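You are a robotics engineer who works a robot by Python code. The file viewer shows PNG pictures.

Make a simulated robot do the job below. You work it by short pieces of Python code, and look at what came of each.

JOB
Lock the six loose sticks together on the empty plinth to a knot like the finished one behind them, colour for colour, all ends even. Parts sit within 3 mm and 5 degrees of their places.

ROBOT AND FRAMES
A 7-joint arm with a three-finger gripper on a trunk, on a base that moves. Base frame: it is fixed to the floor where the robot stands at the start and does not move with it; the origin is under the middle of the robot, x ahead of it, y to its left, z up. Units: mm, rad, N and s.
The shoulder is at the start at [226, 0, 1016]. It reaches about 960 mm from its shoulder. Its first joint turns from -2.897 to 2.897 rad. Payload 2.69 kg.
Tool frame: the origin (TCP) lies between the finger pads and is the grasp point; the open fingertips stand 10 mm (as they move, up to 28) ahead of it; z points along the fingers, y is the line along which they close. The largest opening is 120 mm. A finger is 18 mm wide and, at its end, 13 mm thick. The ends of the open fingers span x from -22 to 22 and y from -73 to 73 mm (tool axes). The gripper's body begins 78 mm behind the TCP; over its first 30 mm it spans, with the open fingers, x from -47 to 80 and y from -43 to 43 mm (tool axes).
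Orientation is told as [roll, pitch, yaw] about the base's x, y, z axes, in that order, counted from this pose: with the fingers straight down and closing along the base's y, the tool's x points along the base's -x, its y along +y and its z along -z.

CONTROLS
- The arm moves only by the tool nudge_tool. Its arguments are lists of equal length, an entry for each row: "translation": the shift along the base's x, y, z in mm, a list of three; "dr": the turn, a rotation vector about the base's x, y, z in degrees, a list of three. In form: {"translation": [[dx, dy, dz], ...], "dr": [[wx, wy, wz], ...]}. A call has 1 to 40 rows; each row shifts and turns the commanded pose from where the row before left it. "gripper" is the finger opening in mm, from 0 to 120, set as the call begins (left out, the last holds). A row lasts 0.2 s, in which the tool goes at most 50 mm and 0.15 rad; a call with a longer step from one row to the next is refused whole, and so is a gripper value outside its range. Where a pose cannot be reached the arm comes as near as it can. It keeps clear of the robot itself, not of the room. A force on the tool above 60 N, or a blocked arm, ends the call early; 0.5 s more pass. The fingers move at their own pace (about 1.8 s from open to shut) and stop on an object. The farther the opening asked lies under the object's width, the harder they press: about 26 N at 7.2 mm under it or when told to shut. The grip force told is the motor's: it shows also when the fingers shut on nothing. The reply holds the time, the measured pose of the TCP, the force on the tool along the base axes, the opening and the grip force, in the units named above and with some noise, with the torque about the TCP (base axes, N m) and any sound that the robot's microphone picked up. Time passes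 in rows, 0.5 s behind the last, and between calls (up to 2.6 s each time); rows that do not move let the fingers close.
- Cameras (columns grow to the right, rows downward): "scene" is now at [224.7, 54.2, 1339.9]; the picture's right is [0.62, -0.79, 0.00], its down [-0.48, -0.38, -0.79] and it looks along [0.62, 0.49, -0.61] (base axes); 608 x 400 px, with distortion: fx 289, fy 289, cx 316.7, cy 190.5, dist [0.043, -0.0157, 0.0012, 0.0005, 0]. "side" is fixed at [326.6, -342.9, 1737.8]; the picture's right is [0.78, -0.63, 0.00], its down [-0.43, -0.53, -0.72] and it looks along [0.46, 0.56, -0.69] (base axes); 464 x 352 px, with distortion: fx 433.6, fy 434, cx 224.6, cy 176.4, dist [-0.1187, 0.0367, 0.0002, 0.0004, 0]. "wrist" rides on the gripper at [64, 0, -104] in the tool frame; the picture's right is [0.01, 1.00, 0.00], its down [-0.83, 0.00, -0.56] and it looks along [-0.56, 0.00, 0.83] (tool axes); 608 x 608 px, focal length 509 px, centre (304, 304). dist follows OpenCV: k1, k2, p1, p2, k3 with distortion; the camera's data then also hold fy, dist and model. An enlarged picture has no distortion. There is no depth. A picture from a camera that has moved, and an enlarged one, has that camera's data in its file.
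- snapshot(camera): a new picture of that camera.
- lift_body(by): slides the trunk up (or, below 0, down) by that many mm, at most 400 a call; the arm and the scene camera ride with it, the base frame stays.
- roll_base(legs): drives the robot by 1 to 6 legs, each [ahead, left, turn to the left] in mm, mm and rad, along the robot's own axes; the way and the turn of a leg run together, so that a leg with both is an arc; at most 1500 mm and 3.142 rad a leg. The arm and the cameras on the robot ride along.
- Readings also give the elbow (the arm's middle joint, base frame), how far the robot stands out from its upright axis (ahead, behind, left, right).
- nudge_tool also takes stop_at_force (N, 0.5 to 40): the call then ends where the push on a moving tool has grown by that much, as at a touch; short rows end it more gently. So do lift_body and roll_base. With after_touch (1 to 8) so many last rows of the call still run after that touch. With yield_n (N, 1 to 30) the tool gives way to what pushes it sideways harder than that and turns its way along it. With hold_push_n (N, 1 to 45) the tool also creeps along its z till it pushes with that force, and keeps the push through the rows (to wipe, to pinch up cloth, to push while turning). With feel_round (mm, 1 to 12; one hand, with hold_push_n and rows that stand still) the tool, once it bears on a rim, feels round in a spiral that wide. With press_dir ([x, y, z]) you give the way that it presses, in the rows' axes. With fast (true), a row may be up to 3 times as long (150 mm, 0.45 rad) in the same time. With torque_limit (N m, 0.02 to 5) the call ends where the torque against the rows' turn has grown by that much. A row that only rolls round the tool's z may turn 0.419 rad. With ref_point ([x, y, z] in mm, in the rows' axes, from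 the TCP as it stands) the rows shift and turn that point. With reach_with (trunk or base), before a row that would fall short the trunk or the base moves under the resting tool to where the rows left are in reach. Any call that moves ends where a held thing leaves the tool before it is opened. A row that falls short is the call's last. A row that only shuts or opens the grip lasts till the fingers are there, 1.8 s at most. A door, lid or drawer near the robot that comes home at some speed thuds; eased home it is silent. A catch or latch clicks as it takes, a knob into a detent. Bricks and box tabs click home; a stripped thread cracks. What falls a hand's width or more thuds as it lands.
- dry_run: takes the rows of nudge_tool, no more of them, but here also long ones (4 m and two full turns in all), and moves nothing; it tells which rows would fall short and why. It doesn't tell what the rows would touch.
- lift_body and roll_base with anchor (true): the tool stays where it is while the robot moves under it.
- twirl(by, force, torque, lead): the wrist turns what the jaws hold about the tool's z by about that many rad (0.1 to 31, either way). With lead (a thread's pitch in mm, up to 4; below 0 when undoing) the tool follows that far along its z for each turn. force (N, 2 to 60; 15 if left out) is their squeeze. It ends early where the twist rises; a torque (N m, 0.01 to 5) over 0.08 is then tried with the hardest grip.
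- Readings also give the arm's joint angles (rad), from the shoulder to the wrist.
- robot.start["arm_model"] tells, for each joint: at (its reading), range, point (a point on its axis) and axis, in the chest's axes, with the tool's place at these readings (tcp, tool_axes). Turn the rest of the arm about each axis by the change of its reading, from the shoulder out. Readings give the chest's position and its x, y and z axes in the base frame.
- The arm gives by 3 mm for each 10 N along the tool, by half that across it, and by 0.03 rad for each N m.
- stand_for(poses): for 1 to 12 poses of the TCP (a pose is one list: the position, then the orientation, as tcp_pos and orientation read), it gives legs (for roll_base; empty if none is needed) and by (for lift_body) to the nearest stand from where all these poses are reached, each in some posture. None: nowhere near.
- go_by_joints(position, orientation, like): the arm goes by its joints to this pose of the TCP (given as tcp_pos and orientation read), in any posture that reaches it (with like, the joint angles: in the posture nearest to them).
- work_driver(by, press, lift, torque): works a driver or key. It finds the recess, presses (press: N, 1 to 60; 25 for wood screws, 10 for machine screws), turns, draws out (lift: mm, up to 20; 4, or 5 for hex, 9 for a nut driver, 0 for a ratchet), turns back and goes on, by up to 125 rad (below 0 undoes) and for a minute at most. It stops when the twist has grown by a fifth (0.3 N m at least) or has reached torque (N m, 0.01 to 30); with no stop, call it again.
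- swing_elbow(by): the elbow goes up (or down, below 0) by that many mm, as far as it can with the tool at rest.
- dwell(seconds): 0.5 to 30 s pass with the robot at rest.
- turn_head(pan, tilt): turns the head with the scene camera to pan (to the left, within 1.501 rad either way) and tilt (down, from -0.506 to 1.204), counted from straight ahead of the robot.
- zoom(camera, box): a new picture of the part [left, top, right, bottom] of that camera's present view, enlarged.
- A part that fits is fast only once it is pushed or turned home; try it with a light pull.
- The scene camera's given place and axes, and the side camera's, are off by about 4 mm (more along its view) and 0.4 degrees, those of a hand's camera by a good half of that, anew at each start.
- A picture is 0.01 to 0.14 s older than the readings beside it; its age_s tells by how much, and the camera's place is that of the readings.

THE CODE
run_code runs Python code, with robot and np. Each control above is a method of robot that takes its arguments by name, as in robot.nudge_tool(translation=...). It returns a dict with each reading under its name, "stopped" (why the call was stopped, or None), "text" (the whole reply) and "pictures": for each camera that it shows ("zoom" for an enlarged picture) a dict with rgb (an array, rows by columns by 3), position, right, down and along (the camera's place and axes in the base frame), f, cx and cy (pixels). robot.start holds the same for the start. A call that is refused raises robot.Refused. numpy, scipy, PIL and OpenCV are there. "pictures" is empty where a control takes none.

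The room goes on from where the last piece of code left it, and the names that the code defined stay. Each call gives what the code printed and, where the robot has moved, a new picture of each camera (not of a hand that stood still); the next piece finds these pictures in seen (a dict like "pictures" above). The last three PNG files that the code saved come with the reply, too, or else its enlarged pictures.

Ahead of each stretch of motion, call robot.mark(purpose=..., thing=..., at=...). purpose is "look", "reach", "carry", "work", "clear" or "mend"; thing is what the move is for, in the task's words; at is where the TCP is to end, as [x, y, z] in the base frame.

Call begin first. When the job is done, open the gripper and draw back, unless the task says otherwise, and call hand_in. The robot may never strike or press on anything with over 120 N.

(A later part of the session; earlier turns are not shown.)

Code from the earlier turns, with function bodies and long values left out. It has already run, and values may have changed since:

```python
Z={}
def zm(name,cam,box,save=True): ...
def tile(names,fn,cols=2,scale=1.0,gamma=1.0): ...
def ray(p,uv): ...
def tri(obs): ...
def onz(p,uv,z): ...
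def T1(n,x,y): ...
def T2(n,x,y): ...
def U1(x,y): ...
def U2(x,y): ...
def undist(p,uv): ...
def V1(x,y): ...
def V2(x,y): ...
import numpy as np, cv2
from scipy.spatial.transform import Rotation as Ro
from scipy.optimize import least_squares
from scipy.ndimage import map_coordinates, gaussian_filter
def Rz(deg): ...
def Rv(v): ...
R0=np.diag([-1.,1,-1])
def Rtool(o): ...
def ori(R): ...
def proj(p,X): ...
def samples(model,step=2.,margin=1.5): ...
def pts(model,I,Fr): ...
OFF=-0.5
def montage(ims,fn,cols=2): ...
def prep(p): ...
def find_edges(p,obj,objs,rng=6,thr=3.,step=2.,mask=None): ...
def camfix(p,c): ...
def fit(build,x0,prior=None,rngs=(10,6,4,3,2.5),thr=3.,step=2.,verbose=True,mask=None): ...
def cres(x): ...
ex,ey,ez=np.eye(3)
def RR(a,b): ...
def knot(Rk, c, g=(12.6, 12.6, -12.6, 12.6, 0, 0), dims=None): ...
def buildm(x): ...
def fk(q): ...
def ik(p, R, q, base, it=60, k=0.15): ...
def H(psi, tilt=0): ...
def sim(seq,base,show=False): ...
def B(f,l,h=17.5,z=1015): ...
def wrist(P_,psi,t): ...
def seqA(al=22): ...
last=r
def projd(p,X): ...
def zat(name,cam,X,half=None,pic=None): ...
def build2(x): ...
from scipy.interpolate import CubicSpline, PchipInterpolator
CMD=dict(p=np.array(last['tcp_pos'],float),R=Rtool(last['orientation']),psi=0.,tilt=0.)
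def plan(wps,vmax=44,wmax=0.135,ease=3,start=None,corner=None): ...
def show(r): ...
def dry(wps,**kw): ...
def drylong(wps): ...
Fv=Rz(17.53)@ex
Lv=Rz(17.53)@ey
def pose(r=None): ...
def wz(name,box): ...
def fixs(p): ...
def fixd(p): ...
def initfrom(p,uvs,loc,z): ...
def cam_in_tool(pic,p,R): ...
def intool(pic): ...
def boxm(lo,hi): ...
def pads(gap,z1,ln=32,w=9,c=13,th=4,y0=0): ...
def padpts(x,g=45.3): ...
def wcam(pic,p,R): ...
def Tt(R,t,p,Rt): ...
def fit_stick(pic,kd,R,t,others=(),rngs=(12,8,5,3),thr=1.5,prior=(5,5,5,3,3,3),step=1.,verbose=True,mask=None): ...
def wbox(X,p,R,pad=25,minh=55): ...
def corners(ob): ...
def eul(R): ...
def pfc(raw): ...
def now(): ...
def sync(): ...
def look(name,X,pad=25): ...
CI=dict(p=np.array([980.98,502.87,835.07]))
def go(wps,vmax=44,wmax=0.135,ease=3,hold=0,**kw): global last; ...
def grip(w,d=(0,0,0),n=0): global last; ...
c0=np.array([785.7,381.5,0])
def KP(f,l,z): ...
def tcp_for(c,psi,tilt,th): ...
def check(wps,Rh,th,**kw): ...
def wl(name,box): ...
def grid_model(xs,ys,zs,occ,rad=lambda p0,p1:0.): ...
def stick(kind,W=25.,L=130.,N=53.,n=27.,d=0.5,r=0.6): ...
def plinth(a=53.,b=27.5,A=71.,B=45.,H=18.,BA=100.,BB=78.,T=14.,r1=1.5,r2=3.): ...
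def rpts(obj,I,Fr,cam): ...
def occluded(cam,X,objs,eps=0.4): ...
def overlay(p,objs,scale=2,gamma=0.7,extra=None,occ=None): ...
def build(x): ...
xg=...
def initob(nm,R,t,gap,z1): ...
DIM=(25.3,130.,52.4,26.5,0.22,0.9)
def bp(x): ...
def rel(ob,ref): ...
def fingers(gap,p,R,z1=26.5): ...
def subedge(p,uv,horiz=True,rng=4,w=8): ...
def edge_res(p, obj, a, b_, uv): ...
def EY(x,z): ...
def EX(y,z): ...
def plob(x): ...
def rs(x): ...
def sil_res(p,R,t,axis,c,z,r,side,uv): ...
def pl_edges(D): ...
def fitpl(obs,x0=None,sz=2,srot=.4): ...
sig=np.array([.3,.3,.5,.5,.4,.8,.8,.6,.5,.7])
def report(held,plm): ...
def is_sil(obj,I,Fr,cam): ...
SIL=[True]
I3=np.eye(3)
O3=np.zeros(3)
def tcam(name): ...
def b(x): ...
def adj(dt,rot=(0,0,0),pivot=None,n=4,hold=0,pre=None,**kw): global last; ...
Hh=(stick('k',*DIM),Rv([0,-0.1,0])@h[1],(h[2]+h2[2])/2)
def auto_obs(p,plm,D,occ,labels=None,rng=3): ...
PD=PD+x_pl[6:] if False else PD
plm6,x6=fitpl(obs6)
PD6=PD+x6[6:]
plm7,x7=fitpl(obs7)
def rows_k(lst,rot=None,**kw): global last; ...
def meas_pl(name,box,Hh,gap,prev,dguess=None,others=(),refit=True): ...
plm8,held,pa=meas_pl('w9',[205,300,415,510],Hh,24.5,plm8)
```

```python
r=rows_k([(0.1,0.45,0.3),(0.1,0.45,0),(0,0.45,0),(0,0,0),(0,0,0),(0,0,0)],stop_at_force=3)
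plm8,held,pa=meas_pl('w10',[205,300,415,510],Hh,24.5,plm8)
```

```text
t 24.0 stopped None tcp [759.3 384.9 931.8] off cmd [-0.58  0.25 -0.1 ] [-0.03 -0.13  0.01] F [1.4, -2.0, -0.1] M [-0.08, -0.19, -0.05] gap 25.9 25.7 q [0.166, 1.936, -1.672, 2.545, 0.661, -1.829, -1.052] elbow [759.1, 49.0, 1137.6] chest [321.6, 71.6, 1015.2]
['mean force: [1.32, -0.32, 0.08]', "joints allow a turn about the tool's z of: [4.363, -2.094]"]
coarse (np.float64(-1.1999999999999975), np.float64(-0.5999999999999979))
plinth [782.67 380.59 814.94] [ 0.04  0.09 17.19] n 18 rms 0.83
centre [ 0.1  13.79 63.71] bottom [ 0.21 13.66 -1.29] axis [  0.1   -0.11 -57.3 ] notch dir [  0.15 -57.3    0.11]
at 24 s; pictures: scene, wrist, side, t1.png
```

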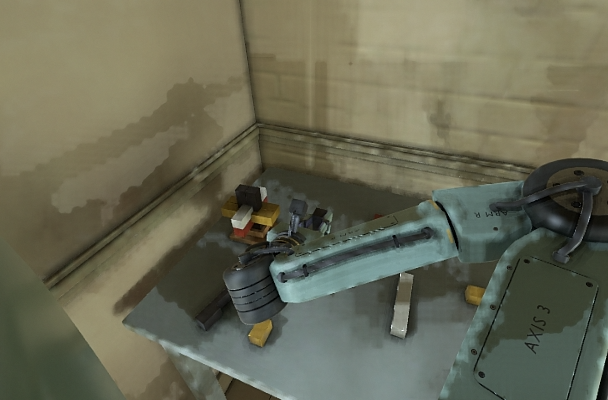

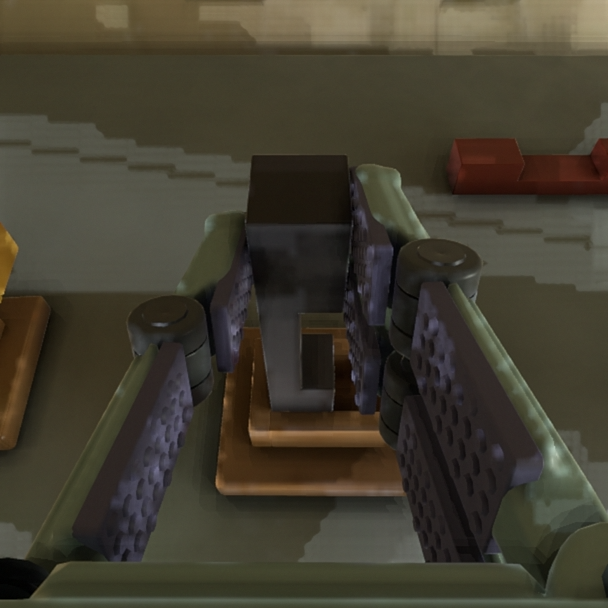

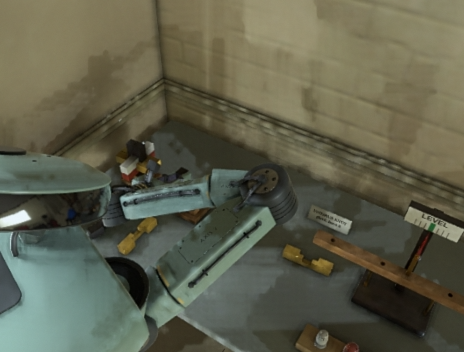

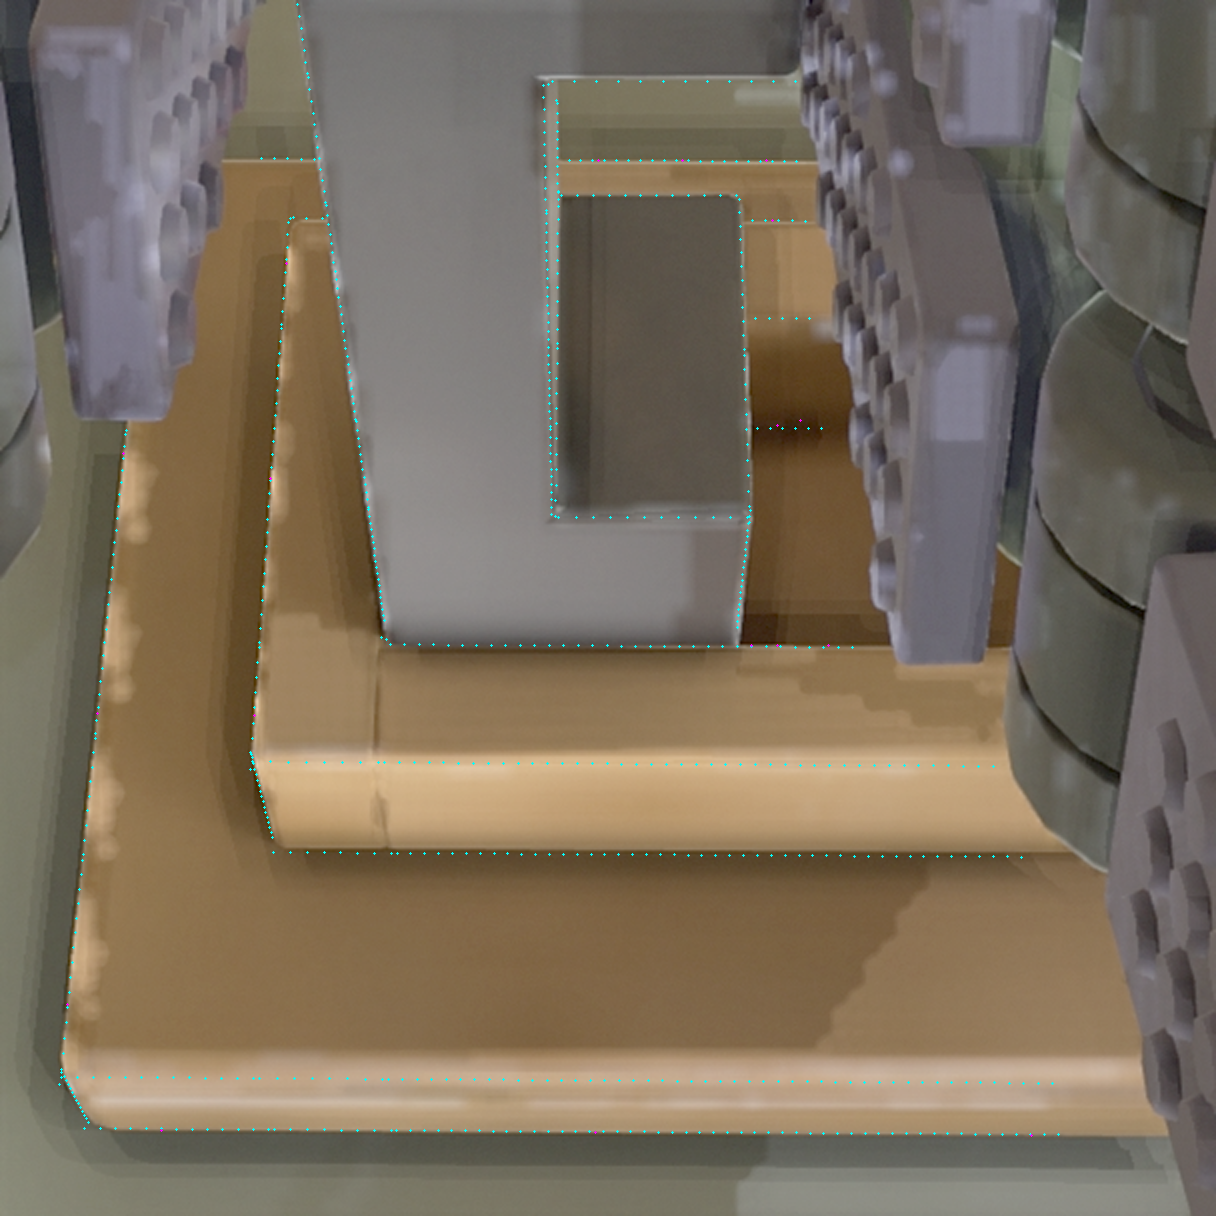

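```python
robot.mark(purpose='clear',thing='first black stick',at=(CMD['p']+[0,0,60]).round(1).tolist())
r=grip(44,(0,0,0),0)
sync();CMD['psi'],CMD['tilt']=197.5,-68.5
r=go([(CMD['p']+[0,0,62],197.5,-63)],vmax=28,ease=2)
```

```text
t 24.8 stopped None tcp [759.  385.1 931.8] off cmd [-0.88  0.45 -0.1 ] [-0.03 -0.13  0.13] F [0.4, 0.4, -0.2] M [0.02, 0.0, -0.01] gap 44.1 0.1 q [0.166, 1.936, -1.672, 2.545, 0.661, -1.831, -1.051] elbow [759.1, 49.0, 1137.6] chest [321.5, 71.7, 1015.2]
['mean force: [0.35, -0.04, -0.08]', "joints allow a turn about the tool's z of: [4.363, -2.094]"]
t 25.9 stopped None tcp [758.3 384.3 994.5] off cmd [ 1.61 -2.74  0.8 ] [0.17 0.33 0.12] F [-0.1, -0.4, -0.2] M [0.0, -0.02, 0.01] gap 44.1 0.0 q [0.264, 1.965, -1.377, 2.485, 0.939, -1.775, -1.227] elbow [748.7, 18.8, 1160.6] chest [321.5, 71.6, 1015.2]
["joints allow a turn about the tool's z of: [4.363, -1.745]"]
  off internal [-1.58 -0.35  0.6 ] rows 4
at 26 s; pictures: scene, wrist, side
```

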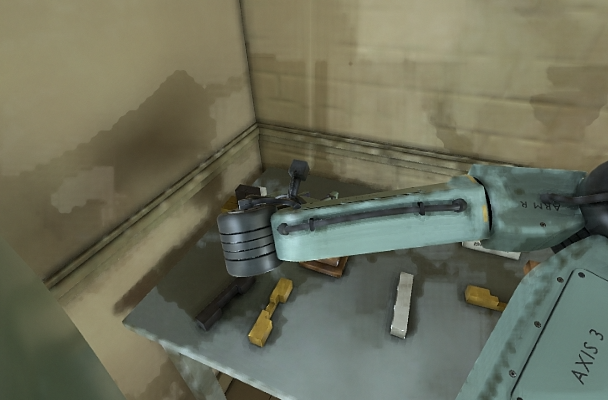

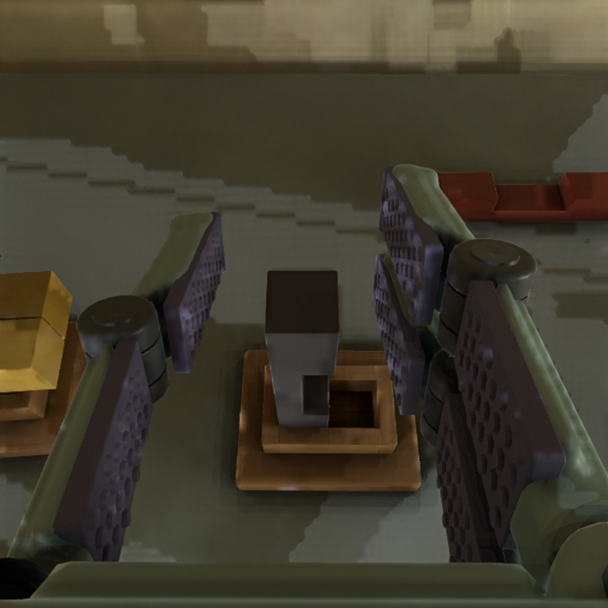

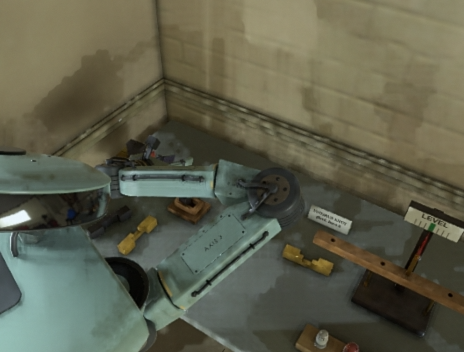

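```python
pa=wl('w11',[210,260,450,500]);pb=wl('w11b',[255,345,405,495]);p,R=pfc(Z['w11']);fg=fingers(44,p,R,25)
k1=(Hh[0],held[1],held[2])
def coarse(pa,ob,occ,r=4,dirs=None):
    g=prep(pa);best=None;m,Rp,tp=ob;I,Fr=samples(m,2);X,_=pts(m,I,Fr);v=~occluded(pa['position'],X@Rp.T+tp,[ob]+list(occ))&is_sil(ob,I,Fr,pa['position'])
    Xr=rpts(ob,I[v],Fr[v],pa['position']);G=np.sqrt(sum(np.hypot(*np.gradient(c))**2 for c in g));d1,d2=dirs or (Fv,Lv)
    for df in np.arange(-r,r+.01,.25):
        for dl in np.arange(-r,r+.01,.25):
            u=proj(pa,Xr+df*d1+dl*d2)+OFF;sc_=np.minimum(map_coordinates(G,[u[:,1],u[:,0]],order=1),12).sum()
            if best is None or sc_>best[0]: best=(sc_,df,dl)
    return best[1]*d1+best[2]*d2
d=coarse(pa,plm8,[k1]+fg);print(d)
pl=(plm8[0],plm8[1],plm8[2]+d);k1=(k1[0],k1[1],k1[2]+d)
for rng in (5,3):
    obs=auto_obs(pa,pl,PD6,[k1]+fg,rng=rng)+auto_obs(pb,pl,PD6,[k1]+fg,rng=rng)
    def rs(x):
        o=plob(x);E=pl_edges(PD+x[6:]);return np.r_[[sil_res(p_,o[1],o[2],*E[l],uv)/.7 for p_,l,uv in obs],x[:3]/[5,5,1.5],x[3:6]/.3,x[6:]/(sig*2)]
    s=least_squares(rs,x6,loss='soft_l1');pl=plob(s.x)
print(s.x,PD+s.x[6:],[(o[1],round(e,1)) for o,e in zip(obs,s.fun) if abs(e)>1.2]);x11=s.x
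k1,M=fit_stick([pa,pb],'k',k1[1],k1[2],[pl]+fg,rngs=(6,4,3),thr=3,prior=(2,2,1,.3,.3,1));report(k1,pl)
montage([overlay(pa,[pl,k1],1,0.55,occ=fg,extra=[o[2] for o in obs if o[0] is pa]),overlay(pb,[pl,k1],1,0.55,occ=fg)],'t1.png',2)
```

```text
[1.44 1.24 0.  ]
[-1.68 -0.17  1.79  0.09 -0.24 -0.27  0.56 -0.21  0.37  0.25 -0.09  1.55  1.71 -0.7  -1.07 -2.94] [52.82 26.05 71.14 45.1  18.19 99.85 78.07 13.68  0.93  0.06] [('base_near', np.float64(4.4)), ('out_right', np.float64(1.3)), ('base_near', np.float64(-1.3)), ('floor_right', np.float64(-5.1))]
n [226, 152] rms 0.57
 moved [-0.94 -0.92  3.3  -0.74  1.4  -0.94] sd [0.06 0.03 0.16 0.04 0.09 0.12]
centre [-0.43 13.61 66.66] bottom [-2.46 13.19  1.69] axis [ -1.79  -0.37 -57.27] notch dir [ -0.87 -57.29   0.39]
at 26 s; pictures: t1.png
```

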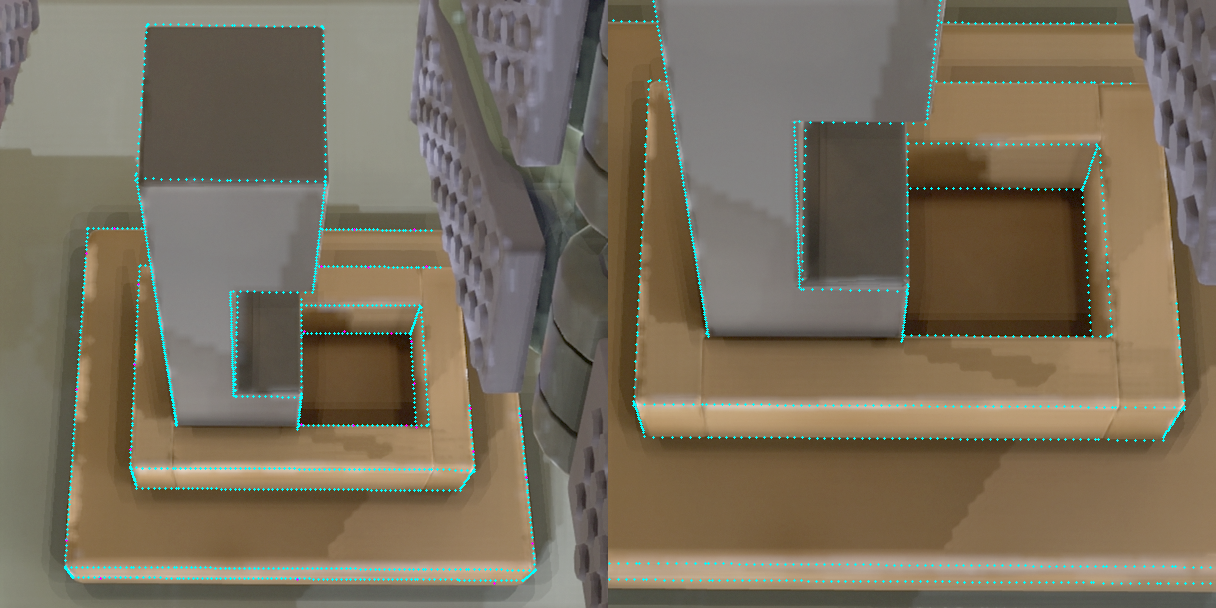

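```python
PD6=np.array([52.7,26.3,71.1,45.,18.2,99.8,78.1,14.,1.3,1.7])
def bk(x):
    return [pa,pb],[(stick('k',x[4],130,x[5],26.5,x[6],.9),pl[1]@Rz(x[2])@RR(-ez,-ey),pl[2]+pl[1]@np.array([x[0],x[1],65+x[3]])),pl]+fg,[(0,0),(1,0)]
x,s_,M=fit(bk,[0,13.4,0,0,25.3,52.8,.3],prior=lambda x:np.r_[x[3]/.3],rngs=(8,5,4,3),thr=3,step=1);print(x,s_)
montage([overlay(q,bk(x)[1][:1],1,0.55,occ=bk(x)[1][1:],extra=M[i][2]) for i,q in enumerate((pa,pb))],'t1.png',2)
```

```text
n [228, 140] rms 0.47
[  1.57  14.24   2.57  -0.08  25.91  49.8  759.49] [   0.22    0.09    0.52    0.29    0.06    0.36 1357.63]
at 26 s; pictures: t1.png
```

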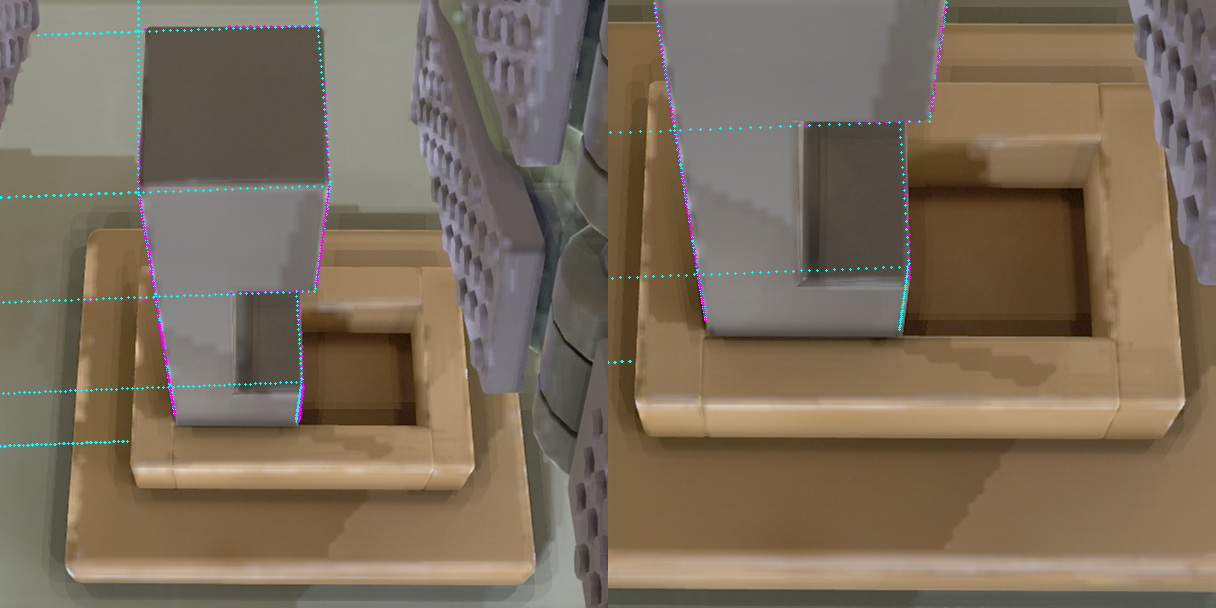

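```python
def H(psi,tilt=0,roll=0): return Rz(psi)@Rv([0,-tilt,0])@R0@Rz(roll)
def plan(wps,vmax=44,wmax=0.135,ease=3,start=None):
    s0=start or CMD
    e0=np.degrees(Ro.from_matrix(s0['R']@H(s0['psi'],s0['tilt'],s0['roll']).T).as_rotvec())
    K=np.array([np.r_[s0['p'],s0['psi'],s0['tilt'],s0['roll'],e0]]+[np.r_[w[0],w[1],w[2],(w[3] if len(w)>3 else 0),(w[4] if len(w)>4 else np.zeros(3))] for w in wps],float)
    d=np.diff(K,axis=0);seg=np.maximum(np.maximum(np.linalg.norm(d[:,:3],axis=1)/vmax,np.radians(np.linalg.norm(d[:,3:],axis=1))/wmax),1e-3)
    t=np.r_[0,np.cumsum(seg)];f=PchipInterpolator(t,K) if len(K)>2 else (lambda s:K[0]+np.outer(s/t[-1],d[0]))
    ts=np.linspace(0,t[-1],400);Q=f(ts);Rs=Ro.from_matrix(np.array([RQ(q) for q in Q]))
    c=np.r_[0,np.cumsum(np.maximum(np.linalg.norm(np.diff(Q[:,:3],axis=0),axis=1)/vmax,(Rs[1:]*Rs[:-1].inv()).magnitude()/wmax)+1e-9)]
    n=1
    while True:
        w=np.minimum(1,np.minimum(np.arange(1,n+1),np.arange(n,0,-1))/ease)
        if w.sum()>=c[-1]:break
        n+=1
    Q=f(np.interp(np.cumsum(w)/w.sum()*c[-1],c,ts));Q[-1]=K[-1]
    tr=[];dr=[];p=s0['p'];R=s0['R']
    for q in Q:
        R2=RQ(q);tr.append((q[:3]-p).tolist());dr.append(np.degrees(Ro.from_matrix(R2@R.T).as_rotvec()).tolist());p=q[:3];R=R2
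    return dict(translation=tr,dr=dr),dict(p=p,R=R,psi=K[-1][3],tilt=K[-1][4],roll=K[-1][5]),Q
def RQ(q): return Rv(q[6:])@H(*q[3:6])
def drylong(wps):
    tr=[];dr=[];s=dict(CMD);ix=[]
    for w in wps:
        w=tuple(w)+((0,) if len(w)==3 else ());a0=np.array([s['psi'],s['tilt'],s['roll']]);n=int(np.ceil(max(abs(np.array(w[1:4])-a0).max(),1)/45));s0=dict(s)
        for i in range(1,n+1):
            f=i/n;p=s0['p']+(np.array(w[0])-s0['p'])*f;a=a0+(np.array(w[1:4])-a0)*f;R=H(*a)
            tr.append((p-s['p']).tolist());dr.append(np.degrees(Ro.from_matrix(R@s['R'].T).as_rotvec()).tolist());s=dict(p=p,R=R,psi=a[0],tilt=a[1],roll=a[2])
        ix.append(len(tr))
    print(ix,robot.dry_run(translation=tr,dr=dr)['text'])
def check(wps,Rh=None,th=None,**kw):
    rows,end,Q=plan(wps,**kw)
    if Rh is not None:
        cs=np.array([[x,y,z] for x in(-65,0,65) for y in(-12.6,12.6) for z in(-12.6,12.6)])@Rh.T+th
        for q in Q:
            X=cs@RQ(q).T+q[:3];lo=X[X[:,2].argmin()];k=X-c0
            print(q[:6].round(),'low',lo.round(),'F',(k@Fv).min().round(),(k@Fv).max().round(),'L',(k@Lv).min().round(),(k@Lv).max().round())
    print(len(Q),robot.dry_run(**rows)['text'])
c0=np.array([783.6,380.8,0]);ZF=814.5;KY=17.25;Fv=Rz(KY)@ex;Lv=Rz(KY)@ey;ZT=800.
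kA=np.array([574.83-1.3,474.38-3.4,ZT+12.65]);a=Rz(3.9)@ex
def graspA(kA,yaw):
    a=Rz(yaw)@ex;n=Rz(yaw)@ey;tip=kA+14.5*a+6.45*n;tip[2]=ZT+11.3;return tip-26.5*H(yaw,25)[:,2]
g=graspA(kA,3.9);pre=g-45*H(3.9,25)[:,2];print(g,pre)
robot.mark(purpose='reach',thing='second black stick',at=g.round(1).tolist())
r=robot.roll_base(legs=[[-45,-30,0]]);last=r;print(r['text'])
CMD.update(p=np.array(r['tcp_pos']),R=Rtool(r['orientation']),psi=17.5,tilt=63,roll=-180);CI['p']=CMD['p'].copy()
w3=[(np.array([635,410,985]),11,42,-95),(pre+[-4,0,22],4.5,26,-10),(pre,3.9,25,0)]
check(w3)
drylong(w3+[(g,3.9,25,0),(g+[0,0,70],3.9,25,0),(KP(-70,-10,985),17.25,65,-150),(KP(-22,-40,925),17.25,65,-180),(KP(-22,-20,900),17.25,65,-180),(KP(-22,-20,876),17.25,65,-180),(KP(-50,-20,889),17.25,65,-180)])
```

```text
[576.38 477.64 835.32] [557.41 476.35 876.1 ]
clock: 27.1
tcp_pos: [714.3, 355.0, 993.7]
orientation: [-0.009, 1.097, -2.845]
ft_force: [-0.5, 0.4, 0.4]
moment: [-0.01, -0.01, 0.02]
finger_gap: 44.1
finger_force: 0.0
joint angles: [0.262, 1.967, -1.381, 2.487, 0.934, -1.775, -1.223]
elbow: [699.7, -13.6, 1158.6]
trunk travel left (down, up): [-592.0, 22.0]
robot x, y, heading: [155.1, 44.4, 0.001]
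stands out: [632.0, 306.0, 356.0, 306.0]
chest position: [275.9, 41.3, 1014.0]
chest axes: [[1.0, 0.0, 0.0005], [0.0, 1.0, 0.0], [-0.0005, 0.0, 1.0]]
head pan, tilt: [0.667, 0.656]
28 every row is in reach
[2, 4, 5, 6, 7, 11, 12, 13, 14, 15] every row is in reach
at 27 s; pictures: scene, wrist, side
```

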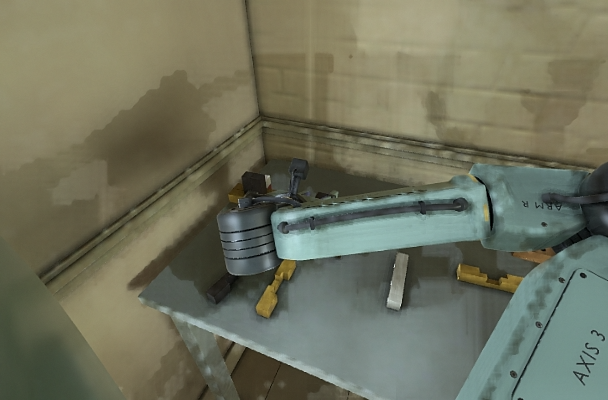

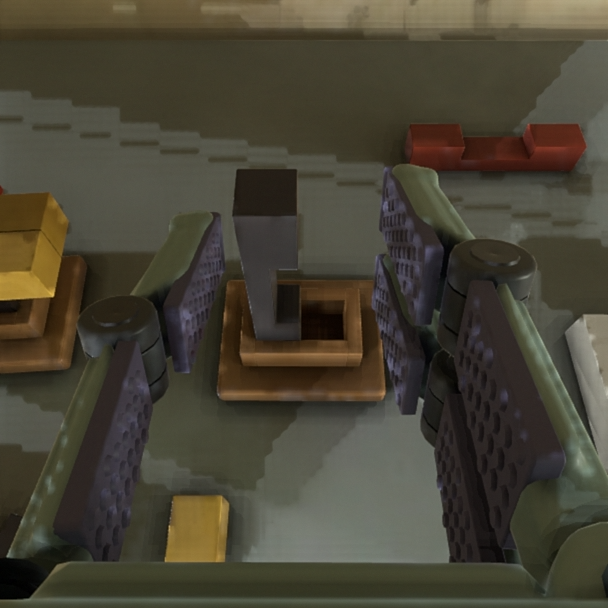

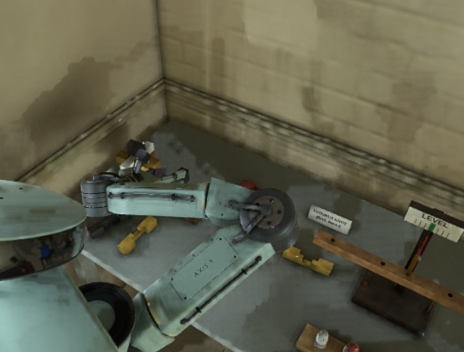

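```python
pa=wl('w12',[190,160,440,410]);pr=wl('w12r',[395,45,600,250]);p,R=pfc(Z['w12']);fg=fingers(44,p,R,25)
pl=(plinth(*PD6),Rz(KY),KP(0,0,ZF));k1=(stick('k',*DIM),Rz(KY)@RR(-ez,-ey),KP(-.3,13.5,ZF+65))
d=coarse(pa,pl,[k1]+fg);print(d);pl=(pl[0],pl[1],pl[2]+d);k1=(k1[0],k1[1],k1[2]+d)
pl,M=fit_stick(pa,pl[0],pl[1],pl[2],[k1]+fg,rngs=(4,3),thr=3,prior=(2,2,1,.2,.2,1));print(pl[2],eul(pl[1]))
red=(stick('r',*DIM),Rz(-72.14),np.array([983.25-1.3,293.15-3.4,812.6]));d=coarse(pr,red,fg);print(d)
red,M=fit_stick(pr,'r',red[1],red[2]+d,fg,rngs=(6,4,3),thr=3,prior=(3,3,1,.2,.2,1));print(red[2],eul(red[1]))
r=go(w3,gripper=48)
```

```text
[ 0.7  -0.57  0.  ]
n [393] rms 0.6
 moved [ 0.26  0.18  0.24 -0.12 -0.44 -0.18] sd [0.09 0.05 0.17 0.1  0.08 0.07]
[784.56 380.41 814.74] [-0.25 -0.39 17.07]
[ 0.98 -2.31  0.  ]
n [289] rms 0.44
 moved [-0.94  0.12  0.8   0.02  0.21 -0.11] sd [0.26 0.05 0.22 0.1  0.17 0.11]
[981.99 287.55 813.4 ] [ -0.2    0.08 -72.25]
t 33.2 stopped None tcp [556.6 476.4 876.3] off cmd [-0.81  0.05  0.2 ] [-0.12  0.24  0.06] F [-0.3, 0.1, -0.1] M [0.01, -0.01, 0.02] gap 48.2 0.0 q [-0.351, 1.833, -1.532, 2.019, 1.497, -1.78, 2.272] elbow [690.3, 192.8, 1108.2] chest [276.1, 41.1, 1013.7]
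["joints allow a turn about the tool's z of: [0.698, -5.236]"]
  off internal [-0.81  0.05  0.2 ] rows 28
at 33 s; pictures: scene, wrist, side, 112_zoom.png, 113_zoom.png
```

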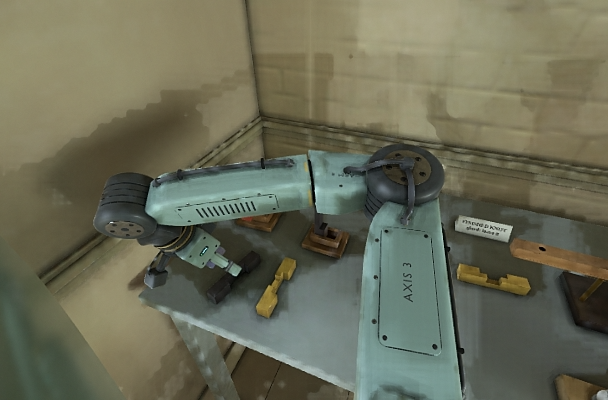

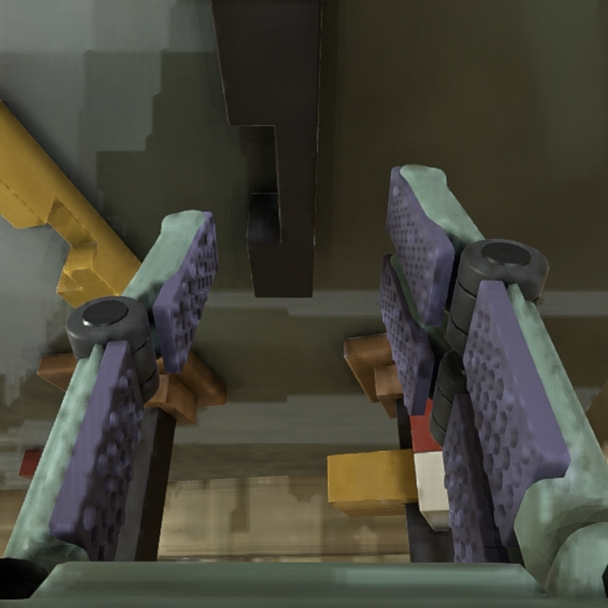

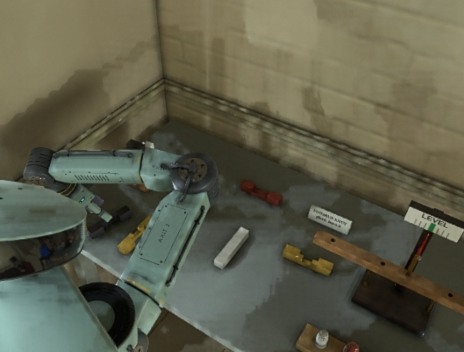

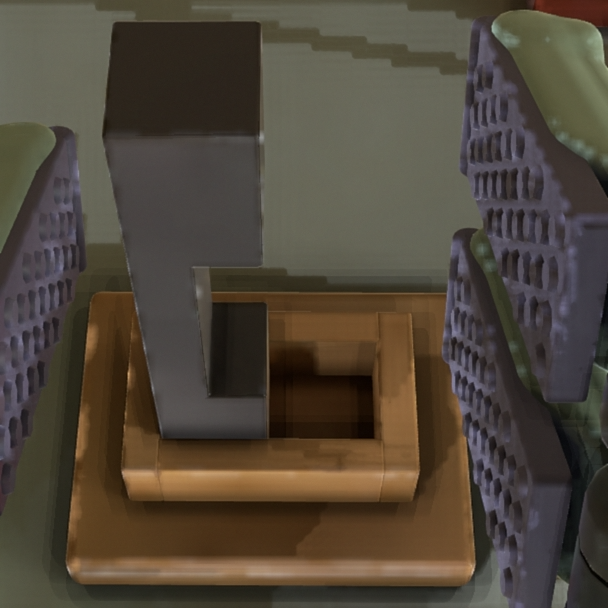

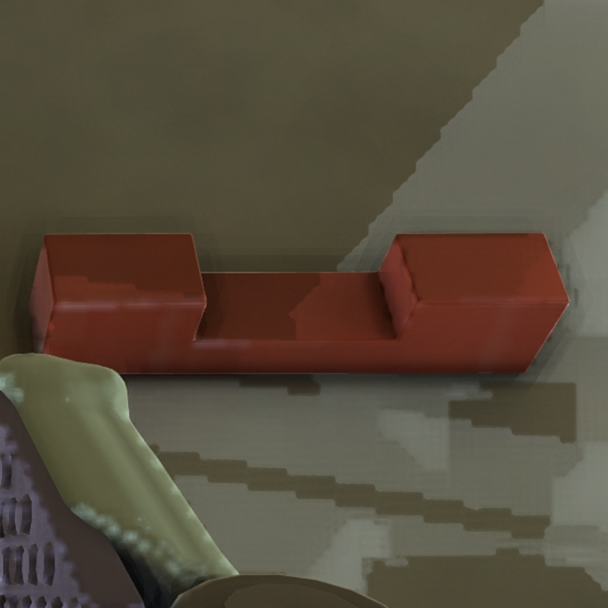

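```python
pa=wl('w13',[115,0,435,320]);p,R=pfc(Z['w13']);fg=fingers(48,p,R,25);print(p)
ob=(stick('k',*DIM),Rz(184.0),kA);d=coarse(pa,ob,fg,5);print(d)
SIL[0]=False
ob,M=fit_stick(pa,'k',ob[1],ob[2]+d,fg,rngs=(8,5,4,3),thr=2,prior=(3,3,2,.5,.5,1));print(ob[2],eul(ob[1]))
ob_,M_=fit_stick(wcam(seen['wrist'],p,R),'k',ob[1],ob[2],fg,rngs=(4,3),thr=2,verbose=False);print(ob_[2],eul(ob_[1]))
zat('s4','scene',kA,54,seen['scene'])
def fixs2(q):
    q=camfix(q,xg[:6]);q['position']=q['position']+xg[47:50];return q
montage([overlay(pa,[ob],1,0.5,occ=fg,extra=M[0][2]),overlay(fixs2(Z['s4']),[(ob[0],Rz(184.04),np.array([574.83,474.38,811.1]))],1,.6)],'t1.png',2)
```

```text
[556.29 476.17 877.18]
[ 4.8  -1.13  0.  ]
n [269] rms 0.47
 moved [-1.87 -0.21  1.5  -0.08 -0.09  0.05] sd [0.14 0.05 0.13 0.25 0.07 0.02]
[576.46 469.65 814.15] [   0.09    0.08 -175.95]
[579.23 469.91 811.57] [  -0.43    0.87 -175.91]
at 33 s; pictures: t1.png
```

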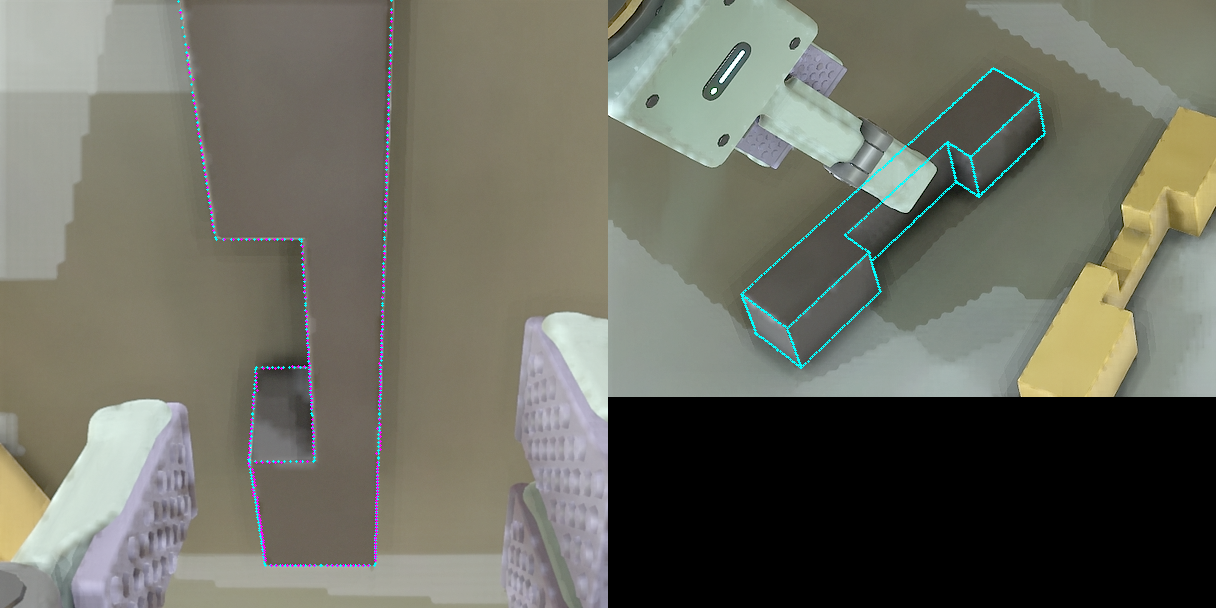

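```python
ZT=800.7;g=graspA(np.array([577.2,469.7,813.4]),4.05);ZT=800.;print(g)
off=CMD['p']-p
robot.mark(purpose='reach',thing='second black stick',at=g.round(1).tolist())
r=go([(g+off,4.05,25)],vmax=16,ease=2,gripper=44)
pa=wl('w14',[95,0,475,380]);p,R=pfc(Z['w14']);fg=fingers(44,p,R,25);print(p)
d=coarse(pa,ob,fg,4);ob,M=fit_stick(pa,'k',ob[1],ob[2]+d,fg,rngs=(8,5,4,3),thr=2,prior=(3,3,2,.5,.5,1));print(ob[2],eul(ob[1]))
print('tip in stick frame',ob[1].T@(p+26.5*R[:,2]-ob[2]))
zat('s4','scene',kA,54)
montage([overlay(pa,[ob],1,0.5,occ=fg,extra=M[0][2]),overlay(fixs2(Z['s4']),[],1,.6)],'t1.png',2)
```

```text
[580.04 476.37 836.02]
t 34.4 stopped None tcp [580.4 477.  834.5] off cmd [-0.76  0.46 -0.44] [-0.12  0.24 -0.09] F [0.2, 0.4, 0.6] M [-0.01, -0.02, 0.02] gap 43.9 0.1 q [-0.318, 1.787, -1.614, 2.019, 1.412, -1.714, 2.248] elbow [697.7, 184.4, 1089.7] chest [276.0, 41.1, 1013.5]
["joints allow a turn about the tool's z of: [0.698, -5.236]"]
  off internal [-0.76  0.46 -0.44] rows 4
[581.16 476.34 836.05]
n [267] rms 0.56
 moved [-0.47  0.08  0.75  0.28  0.3  -0.28] sd [0.11 0.04 0.08 0.21 0.06 0.02]
[577.65 469.46 814.89] [  -0.21   -0.2  -176.23]
tip in stick frame [-15.05  -6.7   -2.89]
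at 34 s; pictures: scene, wrist, side, t1.png
```

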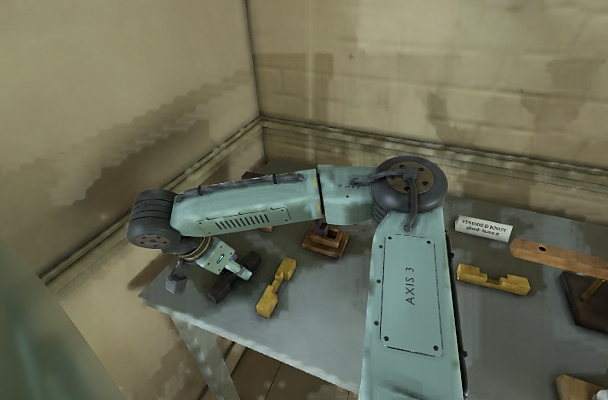

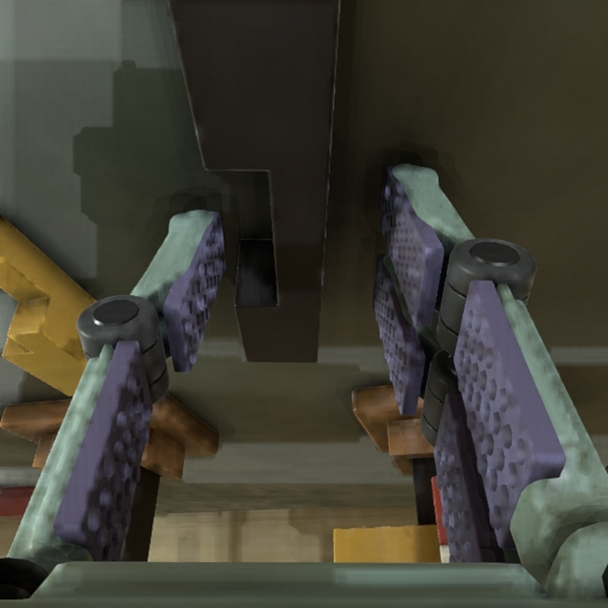

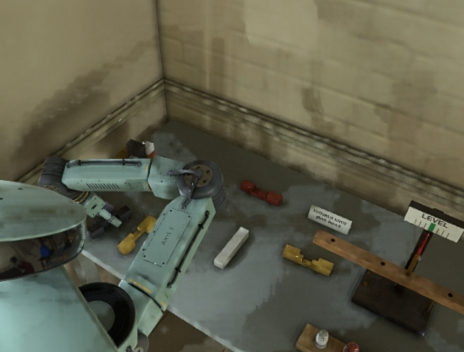

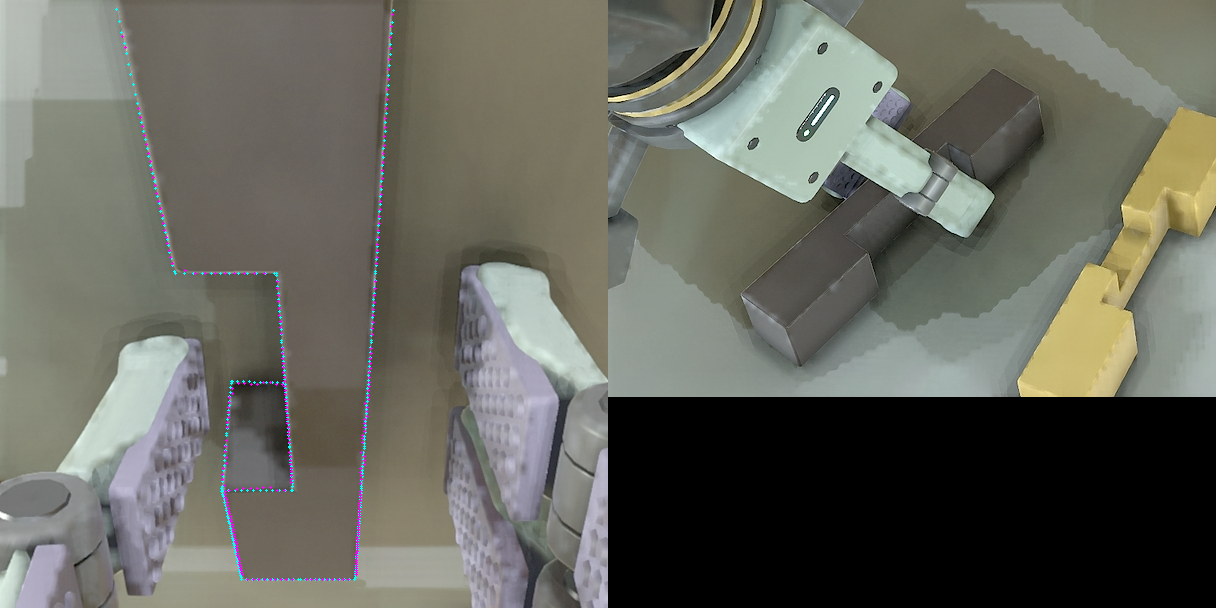

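```python
r=grip(2,(-0.7,0,1.0),3)
wz('w15',[95,0,475,380]);p,R=pfc(Z['w15']);fgt=fingers(12,O3,I3)
Rh,th=Tt(ob[1],ob[2],*pfc(Z['w14']));th=th+R.T@np.array([0.7,0,-1.])
h,M=fit_stick(tcam('w15'),'k',Rh,th,fgt,rngs=(8,5,4,3),thr=2,prior=(3,3,2,1,1,1));print(h[2],eul(h[1]))
montage([overlay(tcam('w15'),[h],2,0.5,occ=fgt,extra=M[0][2])],'t1.png',1)
```

```text
t 35.2 stopped None tcp [579.6 476.  836.4] off cmd [-0.86 -0.54  0.46] [-0.12  0.24 -0.09] F [-0.3, 0.3, -0.5] M [-0.02, 0.03, 0.01] gap 12.7 19.7 q [-0.316, 1.789, -1.613, 2.019, 1.414, -1.716, 2.246] elbow [697.7, 184.4, 1089.7] chest [276.1, 41.2, 1013.5]
['mean force: [0.19, -0.03, 0.03]', "joints allow a turn about the tool's z of: [0.698, -5.236]"]
n [157] rms 0.46
 moved [ 0.95  0.07  0.03 -0.23 -0.02  0.08] sd [0.08 0.12 0.13 0.56 0.09 0.25]
[13.19 -6.64 18.78] [179.72  24.89   0.16]
at 35 s; pictures: scene, wrist, side, t1.png
```

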